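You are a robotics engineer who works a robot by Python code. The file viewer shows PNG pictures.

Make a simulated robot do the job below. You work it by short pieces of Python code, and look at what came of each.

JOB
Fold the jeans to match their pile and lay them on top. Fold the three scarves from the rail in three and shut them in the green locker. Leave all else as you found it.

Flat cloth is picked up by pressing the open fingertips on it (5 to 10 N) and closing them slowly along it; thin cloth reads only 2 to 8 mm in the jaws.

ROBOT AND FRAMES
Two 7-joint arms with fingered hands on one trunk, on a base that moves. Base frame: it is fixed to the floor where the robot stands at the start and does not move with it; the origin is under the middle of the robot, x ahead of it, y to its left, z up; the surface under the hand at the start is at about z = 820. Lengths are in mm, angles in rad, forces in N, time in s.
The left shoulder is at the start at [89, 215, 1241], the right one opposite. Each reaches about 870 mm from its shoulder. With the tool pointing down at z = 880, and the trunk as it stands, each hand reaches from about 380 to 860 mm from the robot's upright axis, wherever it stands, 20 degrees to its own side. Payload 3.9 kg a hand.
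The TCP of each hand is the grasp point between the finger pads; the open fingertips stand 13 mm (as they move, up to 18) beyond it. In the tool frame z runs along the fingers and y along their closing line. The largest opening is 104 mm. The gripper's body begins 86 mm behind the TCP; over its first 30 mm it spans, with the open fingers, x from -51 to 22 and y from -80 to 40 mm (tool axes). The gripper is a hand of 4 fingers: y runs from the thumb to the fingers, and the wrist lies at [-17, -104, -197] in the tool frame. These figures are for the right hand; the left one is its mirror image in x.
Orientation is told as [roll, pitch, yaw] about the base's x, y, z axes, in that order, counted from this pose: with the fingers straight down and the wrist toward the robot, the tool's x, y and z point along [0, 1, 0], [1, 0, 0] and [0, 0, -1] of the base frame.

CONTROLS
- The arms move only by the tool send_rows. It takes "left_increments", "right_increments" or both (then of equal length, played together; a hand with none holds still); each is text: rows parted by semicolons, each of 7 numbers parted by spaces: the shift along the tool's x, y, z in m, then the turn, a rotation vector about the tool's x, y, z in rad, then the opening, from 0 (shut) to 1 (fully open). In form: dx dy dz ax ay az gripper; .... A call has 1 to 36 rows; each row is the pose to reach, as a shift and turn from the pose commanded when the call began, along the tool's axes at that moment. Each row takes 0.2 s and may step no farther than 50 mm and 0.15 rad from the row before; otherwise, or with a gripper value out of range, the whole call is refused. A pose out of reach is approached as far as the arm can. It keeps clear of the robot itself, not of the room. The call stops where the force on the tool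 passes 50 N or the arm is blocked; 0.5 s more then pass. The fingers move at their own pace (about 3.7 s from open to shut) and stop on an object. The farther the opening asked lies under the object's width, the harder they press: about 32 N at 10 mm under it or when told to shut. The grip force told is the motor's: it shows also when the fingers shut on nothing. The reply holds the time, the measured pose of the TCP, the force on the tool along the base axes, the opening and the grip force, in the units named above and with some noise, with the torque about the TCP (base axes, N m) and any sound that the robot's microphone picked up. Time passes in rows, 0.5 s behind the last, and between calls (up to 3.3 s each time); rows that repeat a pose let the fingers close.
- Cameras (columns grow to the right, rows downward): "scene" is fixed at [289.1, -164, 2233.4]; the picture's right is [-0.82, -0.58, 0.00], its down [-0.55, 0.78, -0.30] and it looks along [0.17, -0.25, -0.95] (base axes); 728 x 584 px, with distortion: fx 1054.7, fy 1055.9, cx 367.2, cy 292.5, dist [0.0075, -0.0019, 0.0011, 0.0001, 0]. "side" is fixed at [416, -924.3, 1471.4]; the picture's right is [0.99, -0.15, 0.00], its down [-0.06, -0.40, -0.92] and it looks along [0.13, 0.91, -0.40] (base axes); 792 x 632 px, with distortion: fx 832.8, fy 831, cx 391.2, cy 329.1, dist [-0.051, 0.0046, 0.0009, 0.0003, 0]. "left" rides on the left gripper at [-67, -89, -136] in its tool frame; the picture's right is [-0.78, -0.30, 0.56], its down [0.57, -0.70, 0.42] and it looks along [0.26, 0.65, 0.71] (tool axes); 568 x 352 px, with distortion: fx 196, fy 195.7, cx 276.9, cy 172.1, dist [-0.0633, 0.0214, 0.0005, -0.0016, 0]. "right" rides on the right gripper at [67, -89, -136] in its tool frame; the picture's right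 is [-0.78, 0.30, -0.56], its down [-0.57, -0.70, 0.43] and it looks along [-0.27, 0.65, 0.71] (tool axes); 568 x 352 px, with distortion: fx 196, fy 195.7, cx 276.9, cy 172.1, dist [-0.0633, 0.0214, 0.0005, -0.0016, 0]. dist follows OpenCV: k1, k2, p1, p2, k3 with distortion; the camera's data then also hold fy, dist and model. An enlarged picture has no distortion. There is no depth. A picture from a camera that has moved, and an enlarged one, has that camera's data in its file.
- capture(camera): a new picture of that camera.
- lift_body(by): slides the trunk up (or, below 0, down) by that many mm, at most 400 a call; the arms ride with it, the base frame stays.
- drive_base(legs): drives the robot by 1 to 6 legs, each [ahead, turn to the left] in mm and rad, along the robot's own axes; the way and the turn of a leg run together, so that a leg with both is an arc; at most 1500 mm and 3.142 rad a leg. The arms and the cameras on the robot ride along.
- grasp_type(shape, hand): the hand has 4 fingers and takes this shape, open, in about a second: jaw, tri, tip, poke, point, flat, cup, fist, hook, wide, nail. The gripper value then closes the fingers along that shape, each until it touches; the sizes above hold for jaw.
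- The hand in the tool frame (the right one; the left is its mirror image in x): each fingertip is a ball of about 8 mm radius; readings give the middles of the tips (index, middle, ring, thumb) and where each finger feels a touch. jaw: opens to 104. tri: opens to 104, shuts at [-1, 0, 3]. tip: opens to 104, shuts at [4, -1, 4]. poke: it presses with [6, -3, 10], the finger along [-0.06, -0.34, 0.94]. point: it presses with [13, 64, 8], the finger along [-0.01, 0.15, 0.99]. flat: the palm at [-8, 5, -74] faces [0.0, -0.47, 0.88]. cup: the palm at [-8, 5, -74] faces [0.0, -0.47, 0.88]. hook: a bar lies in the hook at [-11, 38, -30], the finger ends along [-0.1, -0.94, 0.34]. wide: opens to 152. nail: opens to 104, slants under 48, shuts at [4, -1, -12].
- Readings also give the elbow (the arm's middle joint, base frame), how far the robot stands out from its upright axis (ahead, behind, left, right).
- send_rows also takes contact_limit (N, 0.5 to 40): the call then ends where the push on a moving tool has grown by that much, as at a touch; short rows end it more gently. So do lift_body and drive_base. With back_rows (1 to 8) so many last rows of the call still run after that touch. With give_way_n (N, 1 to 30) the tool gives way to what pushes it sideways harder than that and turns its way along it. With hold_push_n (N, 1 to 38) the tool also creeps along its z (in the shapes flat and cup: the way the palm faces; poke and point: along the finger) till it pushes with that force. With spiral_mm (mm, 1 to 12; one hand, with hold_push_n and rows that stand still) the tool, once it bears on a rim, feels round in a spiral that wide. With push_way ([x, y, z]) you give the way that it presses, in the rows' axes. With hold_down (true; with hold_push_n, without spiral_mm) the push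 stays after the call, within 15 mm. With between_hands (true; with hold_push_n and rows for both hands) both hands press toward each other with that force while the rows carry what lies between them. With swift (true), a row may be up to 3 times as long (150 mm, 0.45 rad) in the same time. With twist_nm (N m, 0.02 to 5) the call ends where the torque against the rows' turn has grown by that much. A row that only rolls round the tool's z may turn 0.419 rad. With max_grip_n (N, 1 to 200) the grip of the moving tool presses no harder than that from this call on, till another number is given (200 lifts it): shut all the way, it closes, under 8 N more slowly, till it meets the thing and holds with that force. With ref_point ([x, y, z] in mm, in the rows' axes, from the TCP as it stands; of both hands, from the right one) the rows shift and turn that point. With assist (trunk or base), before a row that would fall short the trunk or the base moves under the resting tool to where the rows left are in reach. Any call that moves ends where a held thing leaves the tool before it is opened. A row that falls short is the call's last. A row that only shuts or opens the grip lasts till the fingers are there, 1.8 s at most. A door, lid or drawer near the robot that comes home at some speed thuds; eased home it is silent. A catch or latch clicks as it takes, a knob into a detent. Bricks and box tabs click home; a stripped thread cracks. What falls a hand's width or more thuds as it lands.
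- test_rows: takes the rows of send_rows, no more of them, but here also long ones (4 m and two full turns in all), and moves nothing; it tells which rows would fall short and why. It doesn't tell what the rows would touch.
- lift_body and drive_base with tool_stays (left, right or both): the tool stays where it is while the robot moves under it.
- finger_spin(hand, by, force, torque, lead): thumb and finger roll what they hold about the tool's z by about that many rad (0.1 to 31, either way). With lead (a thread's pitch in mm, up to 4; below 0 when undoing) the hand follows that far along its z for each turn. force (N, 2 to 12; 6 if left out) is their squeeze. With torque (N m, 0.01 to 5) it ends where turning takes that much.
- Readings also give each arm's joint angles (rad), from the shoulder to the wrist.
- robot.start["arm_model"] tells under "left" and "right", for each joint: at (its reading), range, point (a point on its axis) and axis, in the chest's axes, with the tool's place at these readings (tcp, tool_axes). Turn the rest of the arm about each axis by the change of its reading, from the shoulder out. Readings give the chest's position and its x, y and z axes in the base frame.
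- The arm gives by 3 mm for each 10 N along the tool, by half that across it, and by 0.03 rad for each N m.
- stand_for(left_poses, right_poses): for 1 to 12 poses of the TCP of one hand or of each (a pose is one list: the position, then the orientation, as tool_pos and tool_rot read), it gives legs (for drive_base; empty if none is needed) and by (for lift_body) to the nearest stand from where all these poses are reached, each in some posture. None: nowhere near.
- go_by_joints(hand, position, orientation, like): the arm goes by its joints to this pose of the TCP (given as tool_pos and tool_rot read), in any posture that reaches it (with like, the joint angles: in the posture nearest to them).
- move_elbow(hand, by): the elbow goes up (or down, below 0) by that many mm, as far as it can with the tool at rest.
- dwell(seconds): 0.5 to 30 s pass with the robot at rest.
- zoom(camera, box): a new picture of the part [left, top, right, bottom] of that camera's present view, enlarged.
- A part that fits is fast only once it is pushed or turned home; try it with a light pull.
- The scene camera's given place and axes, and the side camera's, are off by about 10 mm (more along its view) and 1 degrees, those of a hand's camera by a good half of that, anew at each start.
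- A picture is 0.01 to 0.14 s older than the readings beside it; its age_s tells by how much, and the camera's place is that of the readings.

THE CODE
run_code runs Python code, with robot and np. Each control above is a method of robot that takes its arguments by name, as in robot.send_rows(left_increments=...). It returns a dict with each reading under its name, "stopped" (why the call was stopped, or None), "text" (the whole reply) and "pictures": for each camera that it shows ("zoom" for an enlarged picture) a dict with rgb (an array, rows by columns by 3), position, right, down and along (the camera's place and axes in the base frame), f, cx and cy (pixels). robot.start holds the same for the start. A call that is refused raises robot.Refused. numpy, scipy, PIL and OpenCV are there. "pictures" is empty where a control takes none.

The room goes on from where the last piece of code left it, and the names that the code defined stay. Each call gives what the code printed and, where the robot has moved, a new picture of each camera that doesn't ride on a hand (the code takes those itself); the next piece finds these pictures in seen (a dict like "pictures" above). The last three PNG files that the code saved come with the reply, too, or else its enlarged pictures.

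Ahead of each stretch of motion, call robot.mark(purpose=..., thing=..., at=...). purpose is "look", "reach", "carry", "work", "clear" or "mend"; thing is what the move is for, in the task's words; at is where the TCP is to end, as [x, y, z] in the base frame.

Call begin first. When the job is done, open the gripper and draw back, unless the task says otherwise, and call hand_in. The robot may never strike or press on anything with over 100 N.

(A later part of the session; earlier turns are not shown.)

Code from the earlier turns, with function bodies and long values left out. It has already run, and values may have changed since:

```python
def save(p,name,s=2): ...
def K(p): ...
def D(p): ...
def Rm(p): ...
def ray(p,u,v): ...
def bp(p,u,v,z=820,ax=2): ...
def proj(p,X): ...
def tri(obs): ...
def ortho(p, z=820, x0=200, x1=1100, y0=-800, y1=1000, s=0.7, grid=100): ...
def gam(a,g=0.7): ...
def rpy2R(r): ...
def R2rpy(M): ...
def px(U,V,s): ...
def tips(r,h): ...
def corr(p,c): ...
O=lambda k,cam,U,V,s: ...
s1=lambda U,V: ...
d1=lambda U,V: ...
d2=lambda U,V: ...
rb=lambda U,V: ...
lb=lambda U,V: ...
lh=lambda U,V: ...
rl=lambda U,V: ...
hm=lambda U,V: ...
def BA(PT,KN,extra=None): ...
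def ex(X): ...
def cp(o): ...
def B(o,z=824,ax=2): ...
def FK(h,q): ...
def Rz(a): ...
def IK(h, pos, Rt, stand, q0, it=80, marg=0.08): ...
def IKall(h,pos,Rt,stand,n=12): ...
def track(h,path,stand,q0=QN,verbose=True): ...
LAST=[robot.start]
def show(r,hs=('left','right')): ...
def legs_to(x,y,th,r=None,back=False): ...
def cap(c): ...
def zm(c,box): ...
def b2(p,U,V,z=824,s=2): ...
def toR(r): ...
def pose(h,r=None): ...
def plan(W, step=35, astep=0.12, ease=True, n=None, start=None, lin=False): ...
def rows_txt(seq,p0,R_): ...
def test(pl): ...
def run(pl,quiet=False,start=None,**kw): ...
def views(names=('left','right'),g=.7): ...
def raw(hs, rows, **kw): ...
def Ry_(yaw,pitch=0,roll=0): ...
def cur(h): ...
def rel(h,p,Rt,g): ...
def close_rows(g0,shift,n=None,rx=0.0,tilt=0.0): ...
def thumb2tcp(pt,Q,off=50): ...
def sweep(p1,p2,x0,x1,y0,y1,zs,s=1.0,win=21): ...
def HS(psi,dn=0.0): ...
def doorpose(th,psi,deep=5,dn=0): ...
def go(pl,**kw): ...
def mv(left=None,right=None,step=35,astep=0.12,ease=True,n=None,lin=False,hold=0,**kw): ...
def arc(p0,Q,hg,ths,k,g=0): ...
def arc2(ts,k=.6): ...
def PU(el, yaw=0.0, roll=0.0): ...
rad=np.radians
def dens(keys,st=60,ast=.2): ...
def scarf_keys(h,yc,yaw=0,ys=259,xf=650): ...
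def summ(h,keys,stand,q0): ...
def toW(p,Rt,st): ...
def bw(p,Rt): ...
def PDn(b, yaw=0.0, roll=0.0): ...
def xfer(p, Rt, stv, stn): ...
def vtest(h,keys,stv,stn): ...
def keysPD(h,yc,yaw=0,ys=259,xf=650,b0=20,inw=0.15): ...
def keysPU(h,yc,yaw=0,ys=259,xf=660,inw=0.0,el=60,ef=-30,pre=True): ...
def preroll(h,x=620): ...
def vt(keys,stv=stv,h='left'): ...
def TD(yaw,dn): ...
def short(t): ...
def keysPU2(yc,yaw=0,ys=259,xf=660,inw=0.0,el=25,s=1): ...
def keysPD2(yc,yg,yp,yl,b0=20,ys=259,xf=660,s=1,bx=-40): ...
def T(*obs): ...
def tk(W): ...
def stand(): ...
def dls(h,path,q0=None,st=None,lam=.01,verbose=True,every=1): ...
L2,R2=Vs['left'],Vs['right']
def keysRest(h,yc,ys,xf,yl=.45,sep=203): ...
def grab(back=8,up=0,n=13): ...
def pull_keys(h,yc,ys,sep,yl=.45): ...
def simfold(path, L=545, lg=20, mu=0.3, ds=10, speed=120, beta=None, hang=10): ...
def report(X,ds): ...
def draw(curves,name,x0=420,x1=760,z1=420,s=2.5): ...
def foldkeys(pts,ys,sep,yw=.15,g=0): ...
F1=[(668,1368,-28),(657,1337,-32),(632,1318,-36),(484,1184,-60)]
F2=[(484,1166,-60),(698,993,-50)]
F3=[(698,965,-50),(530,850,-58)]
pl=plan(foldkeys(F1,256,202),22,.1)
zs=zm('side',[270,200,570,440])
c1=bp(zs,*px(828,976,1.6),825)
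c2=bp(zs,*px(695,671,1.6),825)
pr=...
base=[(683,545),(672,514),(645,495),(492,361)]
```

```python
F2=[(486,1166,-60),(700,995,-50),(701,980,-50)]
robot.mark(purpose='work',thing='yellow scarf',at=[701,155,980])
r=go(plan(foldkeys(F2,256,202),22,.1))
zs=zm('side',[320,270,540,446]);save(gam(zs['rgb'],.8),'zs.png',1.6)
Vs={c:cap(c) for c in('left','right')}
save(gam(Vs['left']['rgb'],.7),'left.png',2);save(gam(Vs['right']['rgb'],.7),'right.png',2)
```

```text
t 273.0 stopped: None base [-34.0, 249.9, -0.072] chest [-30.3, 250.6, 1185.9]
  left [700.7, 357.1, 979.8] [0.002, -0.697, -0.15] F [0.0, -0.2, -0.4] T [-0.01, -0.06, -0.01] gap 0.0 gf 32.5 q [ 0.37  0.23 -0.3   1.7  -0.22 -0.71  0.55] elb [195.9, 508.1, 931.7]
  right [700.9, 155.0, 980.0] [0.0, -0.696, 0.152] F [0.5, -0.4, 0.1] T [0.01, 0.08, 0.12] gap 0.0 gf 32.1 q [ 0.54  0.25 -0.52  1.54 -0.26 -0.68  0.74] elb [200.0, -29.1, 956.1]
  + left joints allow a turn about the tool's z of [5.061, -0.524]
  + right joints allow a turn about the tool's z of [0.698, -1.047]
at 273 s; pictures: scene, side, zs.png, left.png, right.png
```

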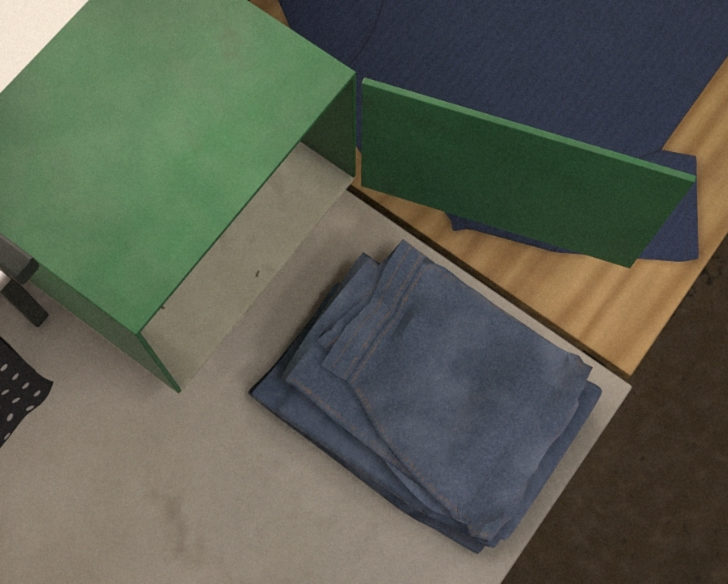

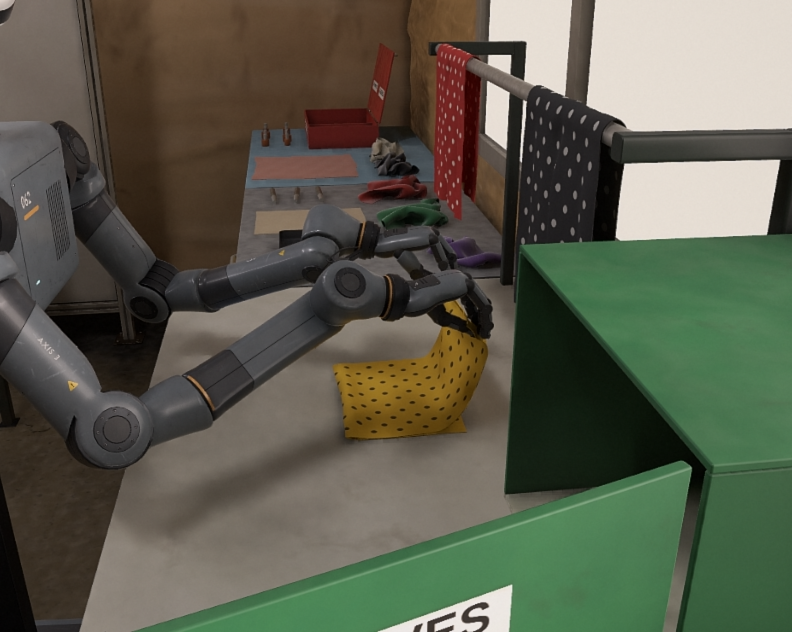

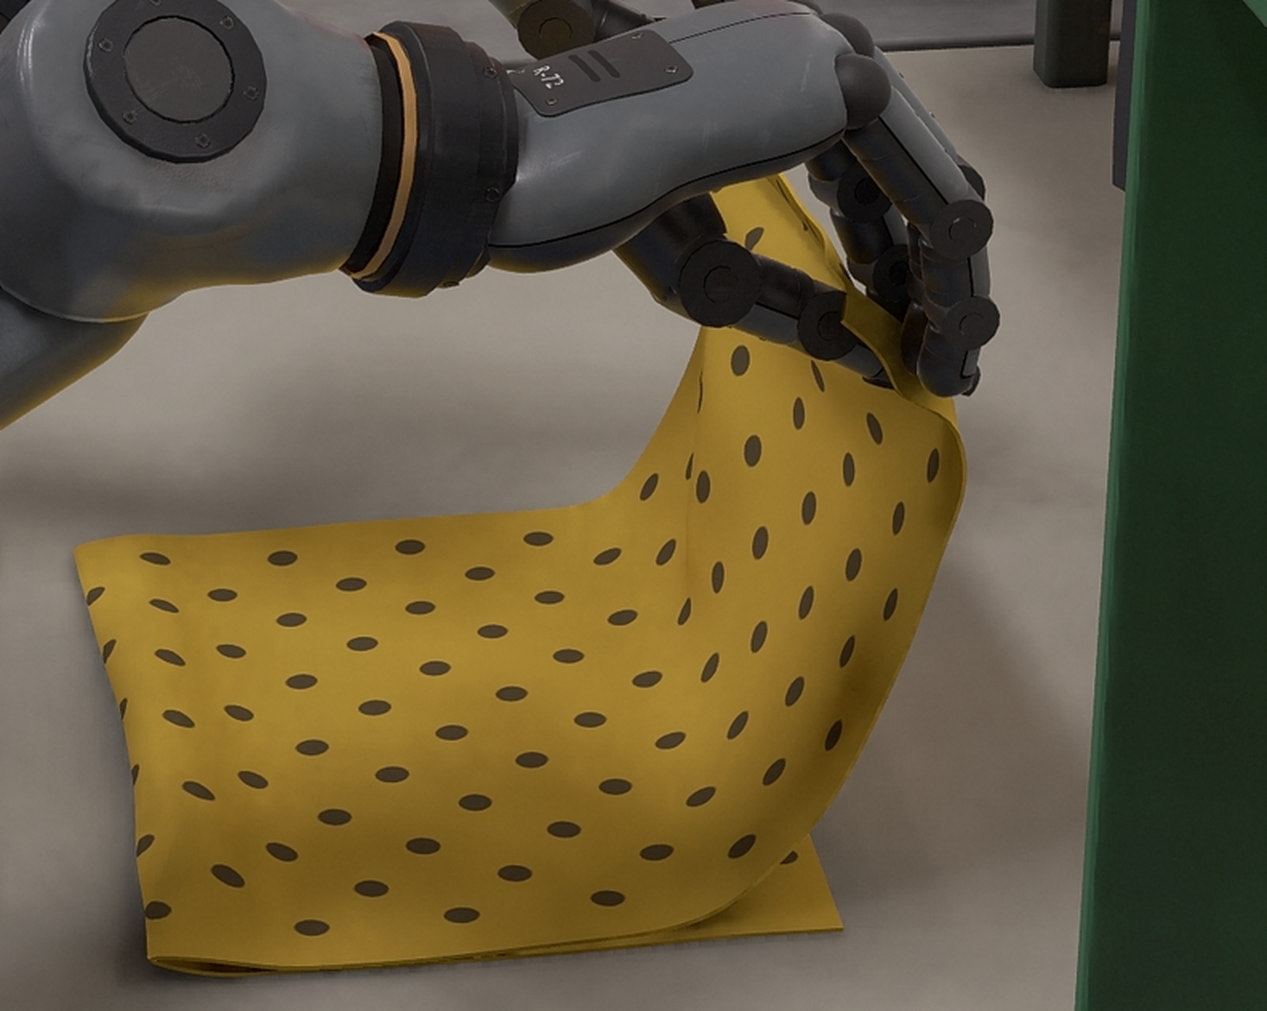

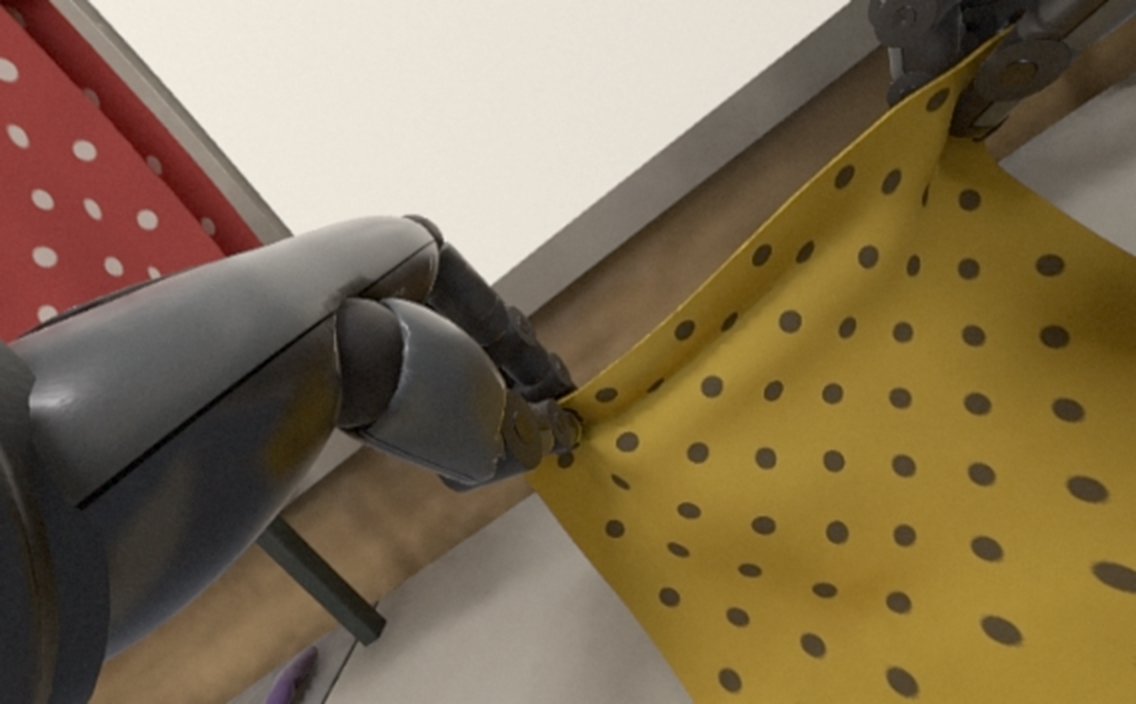

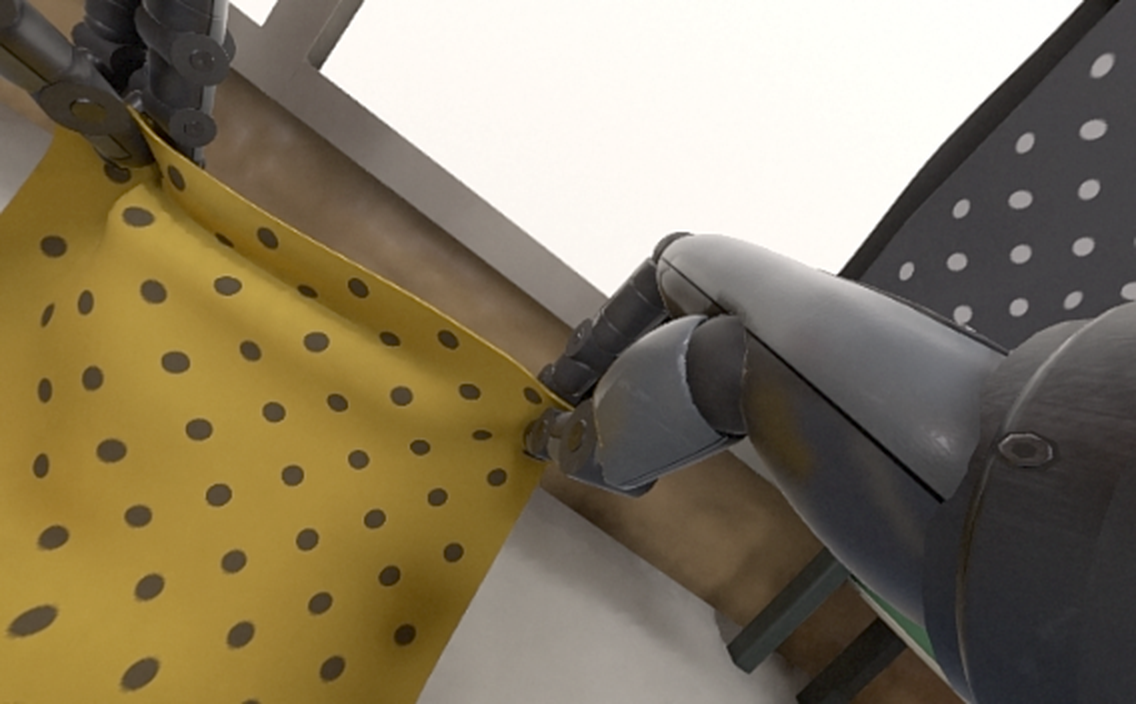

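```python
pr=np.array([bp(zs,*px(u,v,1.6),125,1) for u,v in((843,929),(150,961),(300,963),(650,930),(720,910),(800,845),(860,760),(920,630),(965,490),(955,425),(912,403),(880,350),(842,322))]);print(pr.round(0),np.linalg.norm(np.diff(pr,axis=0),axis=1).cumsum().round(0))
print(bp(zs,*px(75,550,1.6),829).round(0))
```

```text
[[680. 125. 825.]
 [498. 125. 832.]
 [537. 125. 828.]
 [629. 125. 829.]
 [647. 125. 834.]
 [668. 125. 851.]
 [683. 125. 875.]
 [697. 125. 912.]
 [707. 125. 951.]
 [704. 125. 969.]
 [693. 125. 976.]
 [684. 125. 991.]
 [674. 125. 999.]] [182. 221. 313. 332. 359. 387. 427. 467. 486. 499. 516. 529.]
[499. 370. 829.]
at 273 s; pictures: none, as the robot has not moved
```

```python
F3=[(699,962,-50),(622,905,-54),(538,848,-58)]
robot.mark(purpose='work',thing='yellow scarf',at=[538,155,848])
r=go(plan(foldkeys(F3,256,202),20,.1))
zs=zm('side',[310,320,490,464]);save(gam(zs['rgb'],.8),'zs.png',1.6)
Vs={c:cap(c) for c in('left','right')}
save(gam(Vs['left']['rgb'],.7),'left.png',2);save(gam(Vs['right']['rgb'],.7),'right.png',2)
```

```text
t 276.4 stopped: None base [-34.0, 249.9, -0.072] chest [-30.6, 250.7, 1185.9]
  left [538.2, 357.1, 848.9] [-0.002, -0.561, -0.152] F [-0.1, -0.7, -0.1] T [-0.01, -0.06, 0.0] gap 0.0 gf 31.7 q [-0.17  0.24 -0.45  1.98 -0.47 -0.64  0.66] elb [33.1, 526.0, 902.1]
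  right [538.1, 155.1, 848.2] [0.003, -0.56, 0.148] F [0.6, 0.0, 0.3] T [0.04, 0.08, 0.12] gap 0.0 gf 32.8 q [ 0.    0.28 -0.63  1.87 -0.51 -0.67  0.79] elb [44.1, -40.0, 903.1]
  + left joints allow a turn about the tool's z of [1.396, -0.349]
  + right joints allow a turn about the tool's z of [0.524, -4.363]
at 276 s; pictures: scene, side, zs.png, left.png, right.png
```

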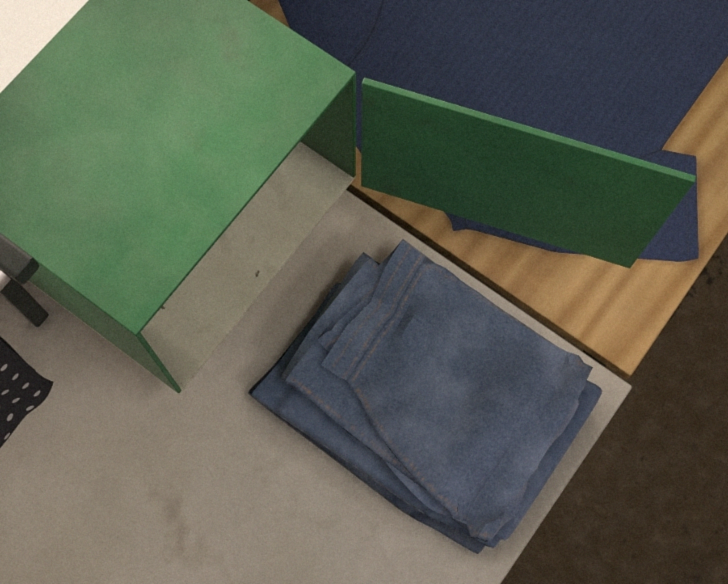

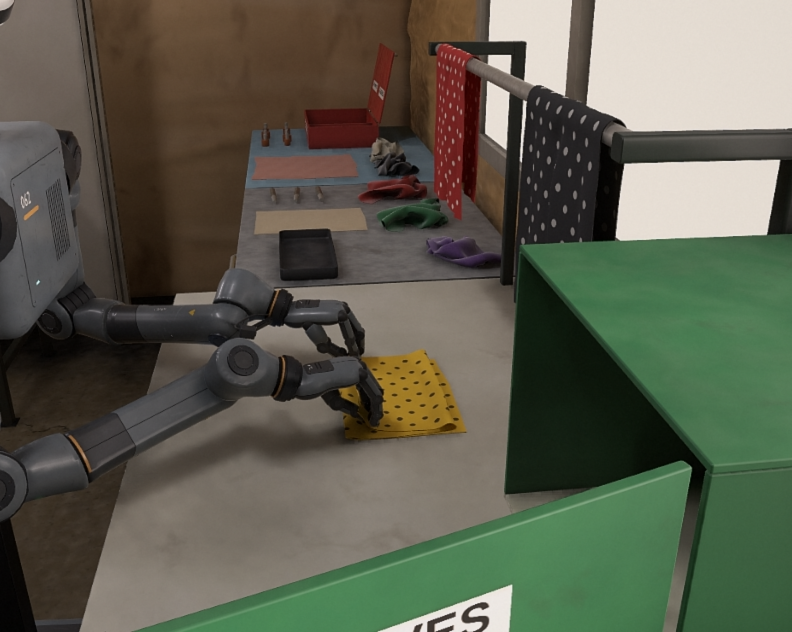

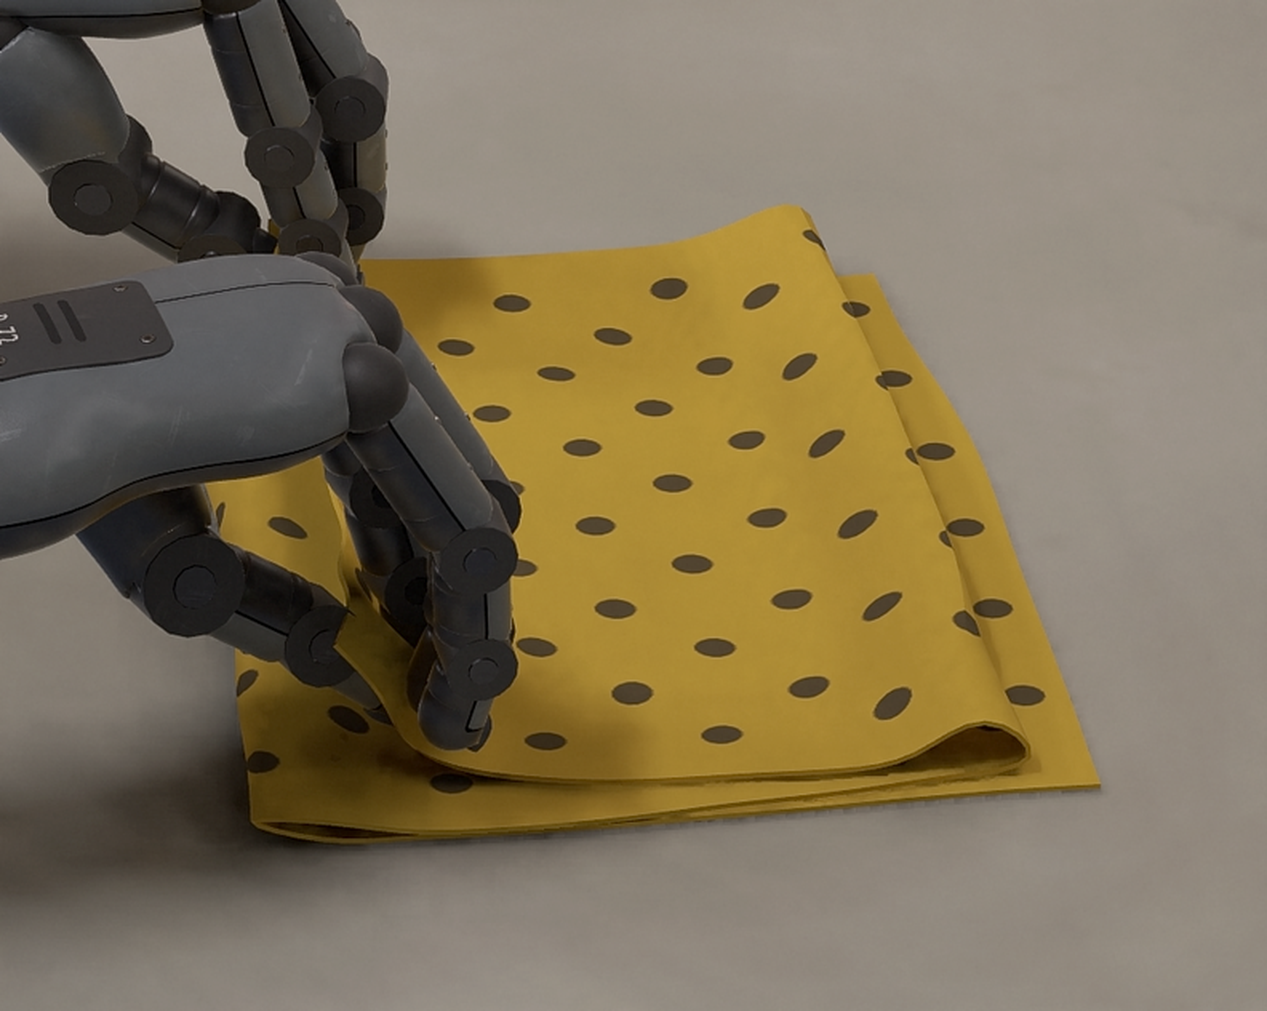

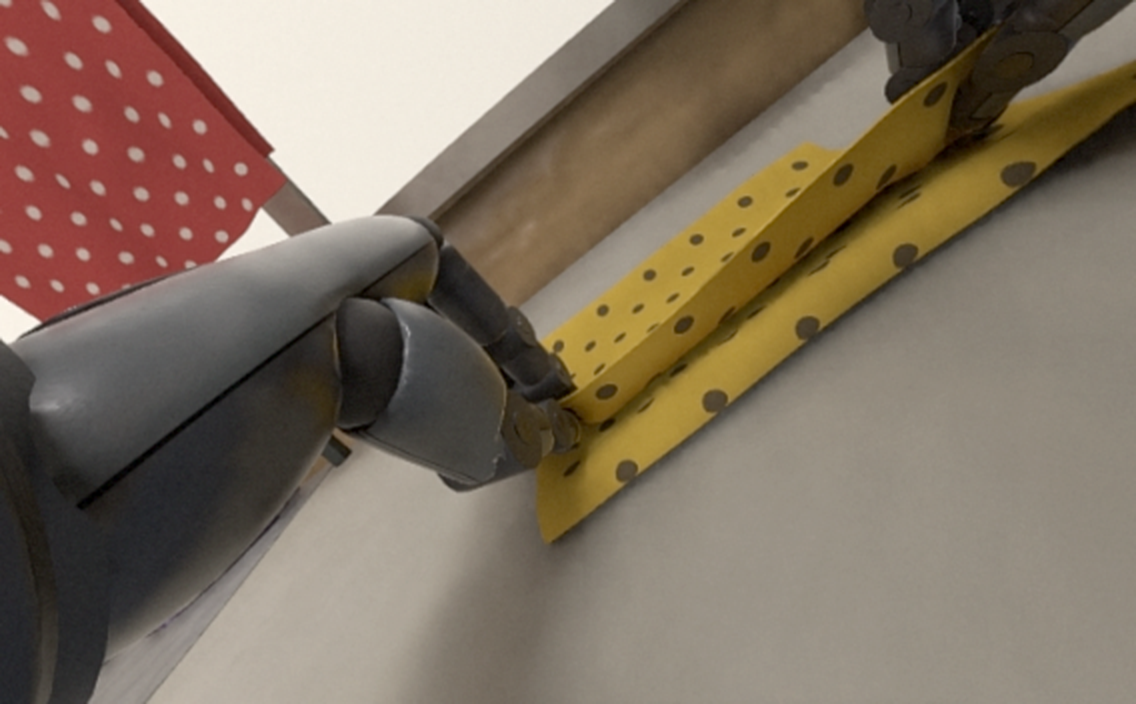

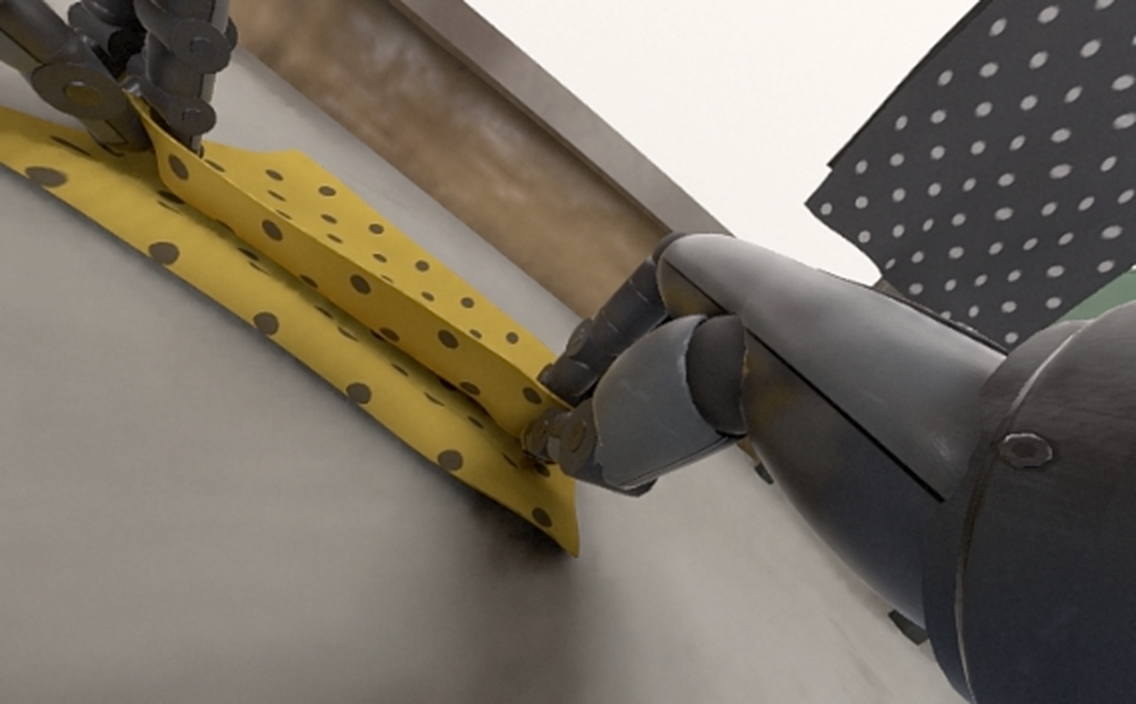

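```python
print('red right',bp(L2,*px(562,724,2.5),738,0).round(0),'black left',bp(R2,*px(839,743,2.5),738,0).round(0))
def release_keys(h,dz=6):
    p,Q=pose(h)
    return [(p+[-1,0,dz],Q,.28),(p+[-48,0,dz+3],Q,.4)]
def arcleg(b,d,t):
    c=d*np.sinc(t/2/np.pi);return (b[0]+c*np.cos(b[2]+t/2),b[1]+c*np.sin(b[2]+t/2),b[2]+t,b[3])
stn=stand();stR=arcleg(stn,75,.295);print(stR)
pre={'left':([655,655,1080],PDn(rad(14),.05)),'right':([660,440,1080],PDn(rad(14),.5))}
mid={'left':([590,590,1060],PDn(rad(-14),-.08)),'right':([620,380,1060],PDn(rad(-14),.68))}
def rel_and_go(mid,pre,stv,nopen=5):
    plA=plan({h:release_keys(h)[:1] for h in pre},n=nopen,ease=False,lin=True)
    st_={h:plA[h][-1][:2] for h in pre}
    W={}
    for h in pre:
        k=release_keys(h)[1];W[h]=[k,(k[0]+[-5,0,50],k[1],.7),(*xfer(*mid[h],stv,stn),.7),(*xfer(*pre[h],stv,stn),.7)]
    plB=plan(W,28,.11,start=st_)
    return {h:plA[h]+plB[h] for h in pre}
pl=rel_and_go(mid,pre,stR)
for h in pl: o=dls(h,[a[:2] for a in pl[h]],every=3)
t=test(pl)
```

```text
red right [ 738.  443. 1061.] black left [ 738.   62. 1056.]
(np.float64(43.91545859163072), np.float64(256.3366312650065), 0.22299999999999998, 1185.9)
   l [538. 357. 850.] e0 [-0.17  0.24 -0.45  1.99 -0.47 -0.64  0.66] elb [ 33. 526. 902.] wr [350. 403. 961.] ax6z -0.57
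   l [537. 357. 854.] e0 [-0.17  0.24 -0.45  2.   -0.46 -0.65  0.65] elb [ 33. 527. 902.] wr [349. 403. 965.] ax6z -0.57
   l [492. 357. 857.] e0 [-0.32  0.25 -0.49  2.12 -0.54 -0.64  0.66] elb [-12. 528. 909.] wr [304. 403. 968.] ax6z -0.57
   l [489. 359. 933.] e0 [-0.31  0.3  -0.48  2.3  -0.48 -0.69  0.62] elb [ -8. 545. 912.] wr [ 292.  413. 1023.] ax6z -0.55
   l [ 529.  380. 1008.] e0 [-0.25  0.33 -0.32  2.25 -0.42 -0.34  0.65] elb [ 12. 556. 912.] wr [ 321.  457. 1030.] ax6z -0.59
   l [ 584.  409. 1058.] e0 [-0.1   0.28 -0.15  2.01 -0.34  0.09  0.64] elb [ 60. 544. 905.] wr [ 387.  502. 1011.] ax6z -0.55
   l [ 634.  435. 1075.] e0 [ 0.1   0.06  0.01  1.69 -0.29  0.5   0.43] elb [115. 481. 902.] wr [454. 509. 965.] ax6z -0.33
   l [ 670.  454. 1080.] e0 [ 0.3   0.02  0.12  1.38 -0.18  0.81  0.29] elb [170. 463. 918.] wr [513. 511. 931.] ax6z -0.18
   r [538. 155. 849.] e0 [ 0.01  0.28 -0.63  1.87 -0.5  -0.67  0.79] elb [ 44. -40. 903.] wr [350. 109. 960.] ax6z 0.66
   r [537. 155. 853.] e0 [ 0.01  0.28 -0.63  1.88 -0.49 -0.68  0.78] elb [ 45. -41. 904.] wr [349. 109. 964.] ax6z 0.66
   r [492. 155. 857.] e0 [-0.13  0.31 -0.67  2.02 -0.56 -0.7   0.79] elb [  2. -46. 905.] wr [304. 109. 968.] ax6z 0.66
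   r [488. 157. 933.] e0 [-0.11  0.35 -0.66  2.19 -0.52 -0.75  0.74] elb [  8. -59. 908.] wr [ 291.  102. 1023.] ax6z 0.64
   r [ 515.  174. 1008.] e0 [-0.09  0.27 -0.58  2.13 -0.66 -0.41  0.81] elb [ 17. -38. 902.] wr [ 307.   96. 1030.] ax6z 0.71
   r [ 553.  199. 1058.] e0 [-0.05 -0.04 -0.42  1.9  -0.8   0.09  0.76] elb [ 38.  47. 897.] wr [ 357.  104. 1011.] ax6z 0.64
   r [ 587.  226. 1075.] e8 [ 0.02 -0.37 -0.29  1.62 -0.55  0.52  0.2 ] elb [ 64. 134. 920.] wr [407. 148. 960.] ax6z 0.20
   r [ 612.  247. 1080.] e1 [ 0.22 -0.37 -0.28  1.36 -0.17  0.8  -0.18] elb [113. 134. 931.] wr [454. 196. 930.] ax6z -0.11
TEST 22 every row is in reach
left fingertips at the last pose, as now bent (base frame): [[672.0, 447.0, 1084.0], [677.0, 464.0, 1082.0], [678.0, 483.0, 1080.0], [675.0, 455.0, 1072.0]]
right fingertips at the last pose, as now bent (base frame): [[614.0, 256.0, 1083.0], [618.0, 238.0, 1081.0], [618.0, 220.0, 1080.0], [616.0, 249.0, 1072.0]]
at 276 s; pictures: scene, side
```

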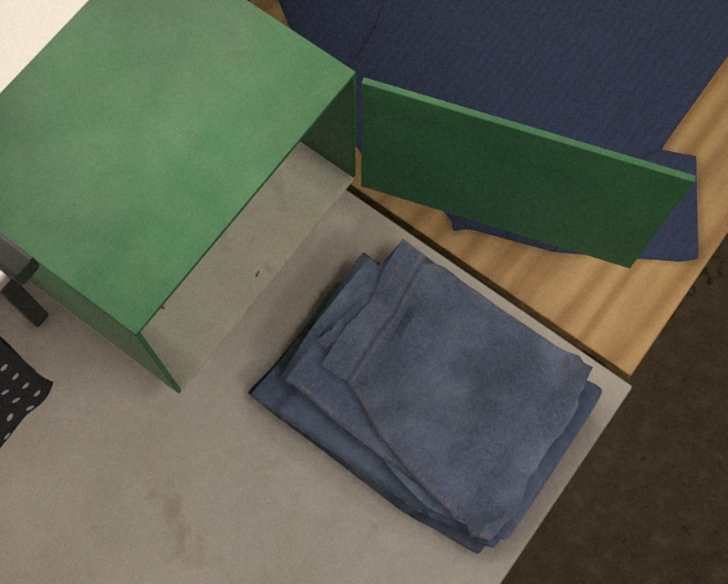

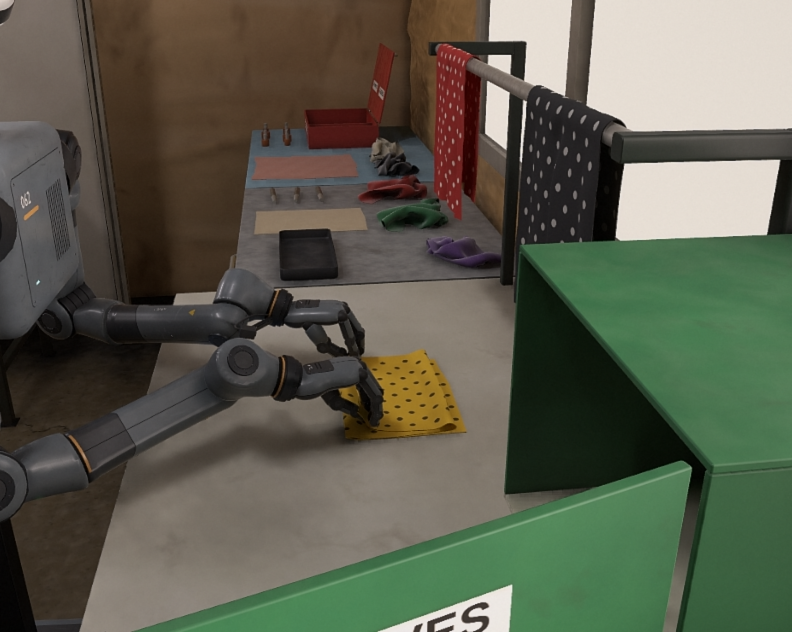

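```python
pre={'left':([655,655,1080],PDn(rad(14),.0)),'right':([665,445,1080],PDn(rad(14),.62))}
mid={'left':([590,590,1060],PDn(rad(-14),-.16)),'right':([625,375,1060],PDn(rad(-14),.85))}
pl=rel_and_go(mid,pre,stR)
for h in pl: o=dls(h,[a[:2] for a in pl[h]],every=30)
robot.mark(purpose='clear',thing='yellow scarf',at=pl['right'][-1][0].round().tolist())
r=go(pl)
zs=zm('side',[310,320,490,464]);save(gam(zs['rgb'],.8),'zs.png',1.6)
```

```text
l [538. 357. 850.] e0 [-0.17  0.24 -0.45  1.99 -0.47 -0.64  0.66] elb [ 33. 526. 902.] wr [350. 403. 961.] ax6z -0.57
   l [ 670.  454. 1080.] e0 [ 0.29  0.1   0.05  1.38 -0.08  0.82  0.29] elb [171. 485. 918.] wr [517. 519. 931.] ax6z -0.18
   r [538. 155. 849.] e0 [ 0.01  0.28 -0.63  1.87 -0.5  -0.67  0.79] elb [ 44. -40. 903.] wr [350. 109. 960.] ax6z 0.66
   r [ 619.  251. 1080.] e1 [ 0.27 -0.37 -0.21  1.3  -0.32  0.82  0.04] elb [125. 132. 935.] wr [467. 180. 930.] ax6z 0.03
t 282.6 stopped: None base [-34.0, 249.9, -0.072] chest [-30.4, 250.8, 1186.3]
  left [670.5, 454.3, 1079.0] [-3.138, -1.33, 2.843] F [0.1, 0.2, -0.5] T [0.01, -0.06, -0.03] gap 72.5 gf 0.0 q [ 0.28  0.16 -0.01  1.4   0.03  0.8   0.22] elb [170.0, 500.0, 920.0]
  right [618.6, 251.6, 1079.3] [-3.135, -1.327, -2.821] F [4.8, -2.2, -1.1] T [-0.16, -0.58, 0.51] gap 71.5 gf 0.0 q [ 0.77  0.45 -1.02  1.2  -1.96 -1.17  2.71] elb [244.0, -66.0, 1007.9]
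  + left joints allow a turn about the tool's z of [2.793, -0.698]
  + right joints allow a turn about the tool's z of [0.698, -5.411]
at 283 s; pictures: scene, side, zs.png
```

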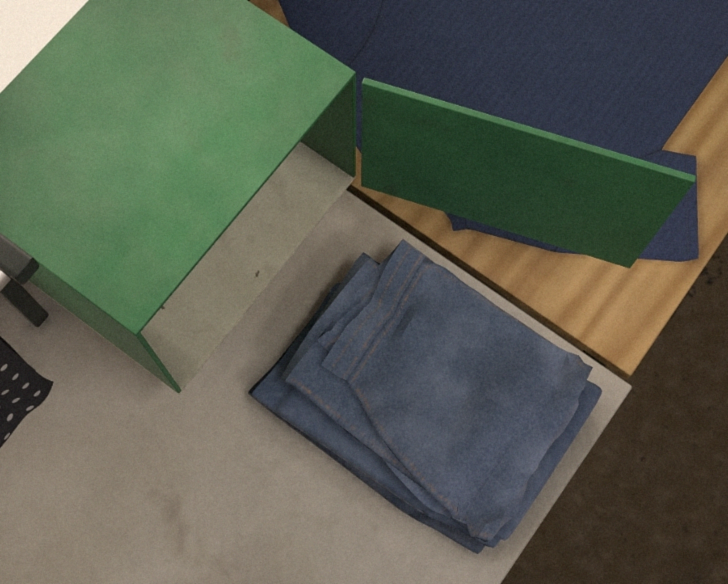

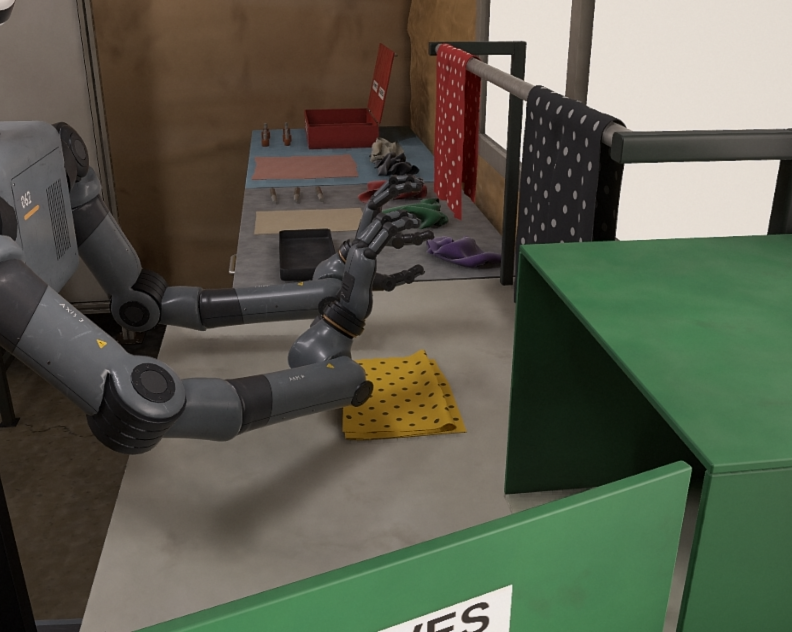

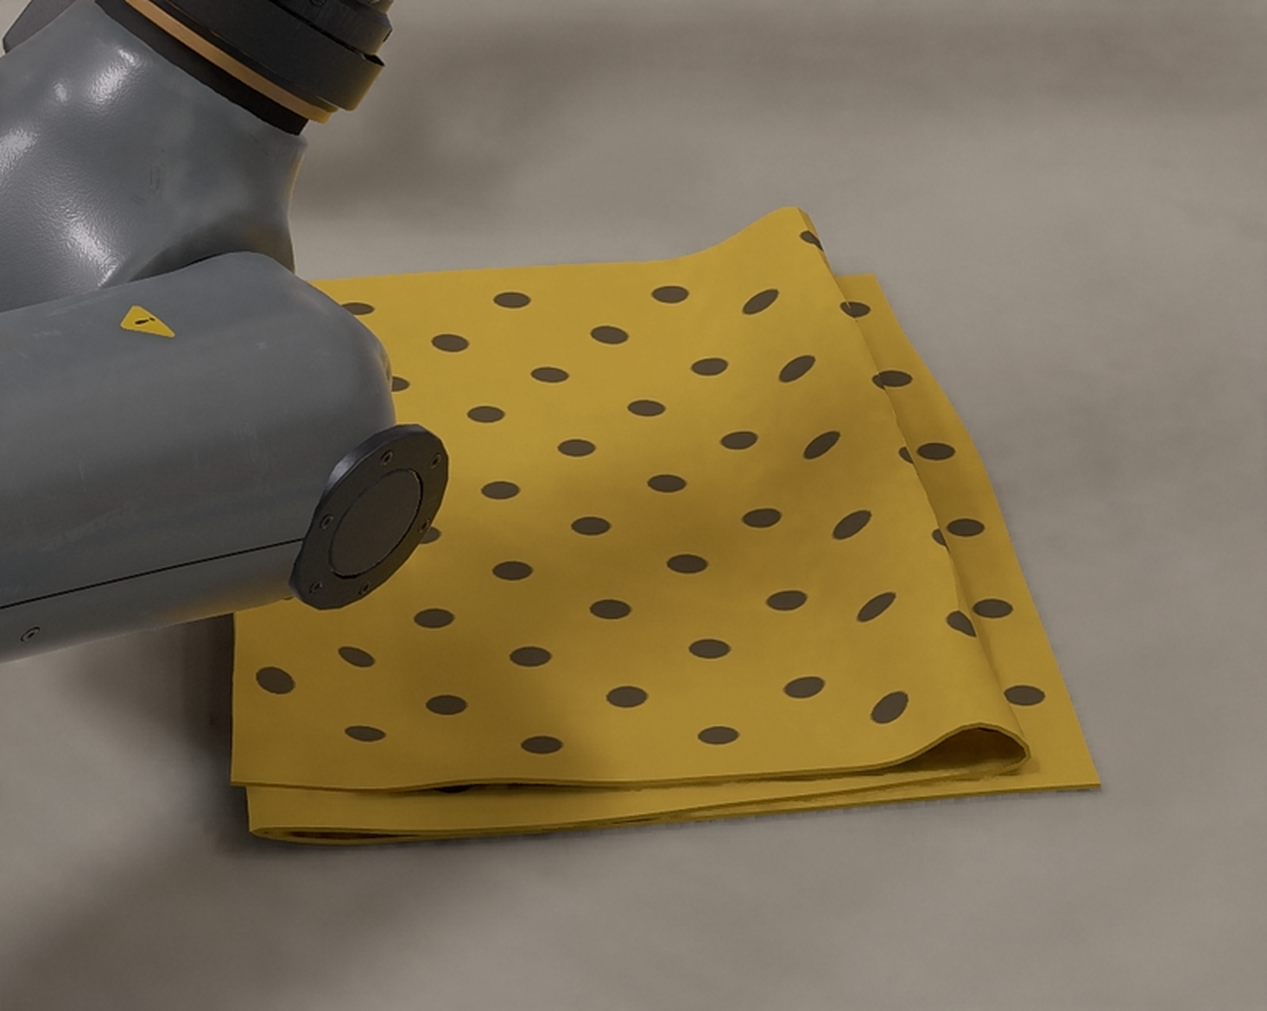

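```python
stn=stand();stR=arcleg(stn,75,.295)
def tkv(W,stv):
    return tk({h:[xfer(k[0],k[1],stv,stand()) for k in ks] for h,ks in W.items()})
def pull_keys2(h,yc,hd,sep,yg,yl=.45,yend=None):
    # lift over the rail; ends hanging in front of the turned base
    s=1 if h=='left' else -1;d=s*sep/2;ye=yend
    return [([685,yc-10*np.sign(hd)+d,1140],PDn(rad(12),yg),0),([640,yc*.8+ye*.2+d,1320],PDn(rad(5),yl),0),([605,yc*.5+ye*.5+d,1600],PDn(rad(10),yl*.5+.5*(hd-s*.2)),0),([575,yc*.25+ye*.75+d,1800],PDn(rad(14),hd-s*.22),0),
            ([590,ye+d,1660],PDn(rad(2),hd*.9-s*.2),0),([620,ye+d,1450],PDn(rad(-20),hd*.9-s*.15),0)]
for yR in(.25,.35,.5):
    G={'left':([742,662,1078],PDn(rad(20),.0)),'right':([742,465,1080],PDn(rad(20),yR))}
    W={'left':[G['left']]+pull_keys2('left',563,.22,200,-.05,-.15,430),'right':[G['right']]+pull_keys2('right',563,.22,200,.45,.6,430)}
    print(yR,tkv(W,stR))
    for h in G: dls(h,[xfer(*G[h],stR,stn)]*4,every=9)
```

```text
0.25 every row is in reach
left 
   l [ 755.  436. 1078.] e0 [ 0.7   0.18 -0.05  0.73  0.16  1.16  0.16] elb [278. 477. 990.] wr [618. 495. 913.] ax6z -0.09
   l [ 755.  436. 1078.] e0 [ 0.7   0.18 -0.05  0.73  0.16  1.16  0.16] elb [278. 477. 990.] wr [618. 495. 913.] ax6z -0.09
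   r [ 698.  247. 1080.] e0 [ 0.98  0.04 -0.89  0.47 -2.   -1.42  2.65] elb [ 282.   60. 1037.] wr [548. 237. 915.] ax6z 0.25
   r [ 698.  247. 1080.] e0 [ 0.98  0.04 -0.89  0.47 -2.   -1.42  2.65] elb [ 282.   60. 1037.] wr [548. 237. 915.] ax6z 0.25
0.35 every row is in reach
left 
   l [ 755.  436. 1078.] e0 [ 0.7   0.18 -0.05  0.73  0.16  1.16  0.16] elb [278. 477. 990.] wr [618. 495. 913.] ax6z -0.09
   l [ 755.  436. 1078.] e0 [ 0.7   0.18 -0.05  0.73  0.16  1.16  0.16] elb [278. 477. 990.] wr [618. 495. 913.] ax6z -0.09
   r [ 698.  247. 1080.] e0 [ 0.98  0.09 -0.92  0.51 -2.01 -1.39  2.75] elb [ 283.   46. 1036.] wr [550. 223. 915.] ax6z 0.21
   r [ 698.  247. 1080.] e0 [ 0.98  0.09 -0.92  0.51 -2.01 -1.39  2.75] elb [ 283.   46. 1036.] wr [550. 223. 915.] ax6z 0.21
0.5 every row is in reach
left 
   l [ 755.  436. 1078.] e0 [ 0.7   0.18 -0.05  0.73  0.16  1.16  0.16] elb [278. 477. 990.] wr [618. 495. 913.] ax6z -0.09
   l [ 755.  436. 1078.] e0 [ 0.7   0.18 -0.05  0.73  0.16  1.16  0.16] elb [278. 477. 990.] wr [618. 495. 913.] ax6z -0.09
   r [ 698.  247. 1080.] e0 [ 0.98  0.15 -0.97  0.54 -2.03 -1.36  2.91] elb [ 286.   30. 1039.] wr [556. 201. 915.] ax6z 0.13
   r [ 698.  247. 1080.] e0 [ 0.98  0.15 -0.97  0.54 -2.03 -1.36  2.91] elb [ 286.   30. 1039.] wr [556. 201. 915.] ax6z 0.13
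at 283 s; pictures: scene, side
```

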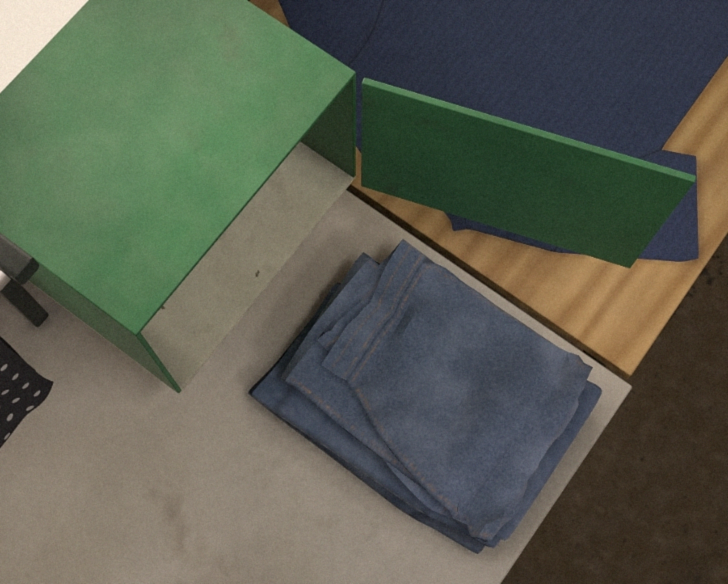

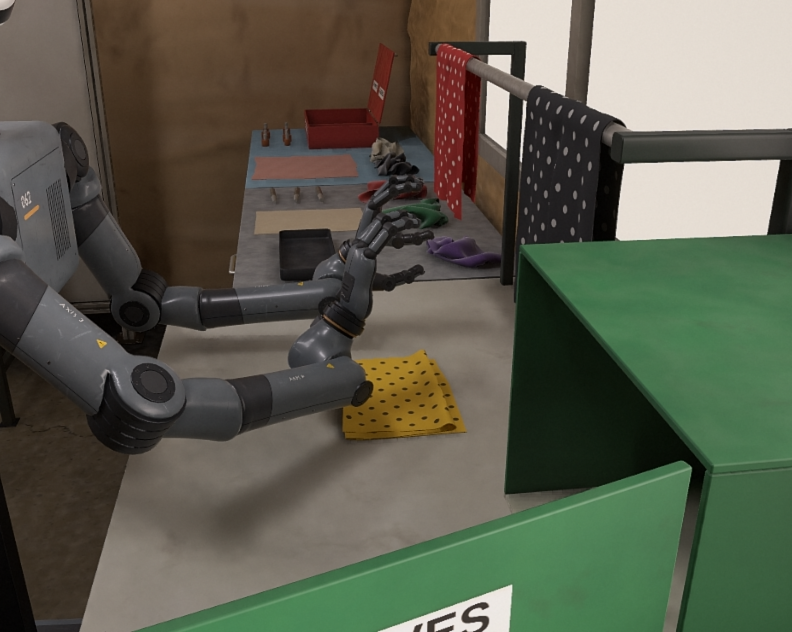

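```python
robot.mark(purpose='reach',thing='red scarf',at=[665,445,1080])
r=show(robot.drive_base(legs=[[78,.295]]))
Vs={c:cap(c) for c in('left','right')};L2,R2=Vs['left'],Vs['right']
save(gam(Vs['left']['rgb'],.8),'left.png',2.5);save(gam(Vs['right']['rgb'],.8),'right.png',2.5)
zs=zm('side',[380,130,520,242]);save(gam(zs['rgb'],.8),'zs.png',1.5)
```

```text
t 284.4 stopped: None base [48.6, 254.2, 0.224] chest [47.9, 257.3, 1186.5]
  left [660.1, 653.9, 1078.3] [-3.133, -1.331, 3.131] F [0.1, -0.4, -1.0] T [-0.04, -0.13, 0.04] gap 72.5 gf 0.0 q [ 0.27  0.16 -0.01  1.4   0.03  0.8   0.22] elb [166.2, 553.1, 919.1]
  right [668.8, 445.5, 1079.2] [-3.133, -1.33, -2.529] F [5.2, -0.5, -1.3] T [0.05, -0.62, 0.51] gap 71.5 gf 0.0 q [ 0.76  0.45 -1.02  1.21 -1.96 -1.16  2.71] elb [401.0, 32.1, 1008.0]
at 284 s; pictures: scene, side, left.png, right.png, zs.png
```

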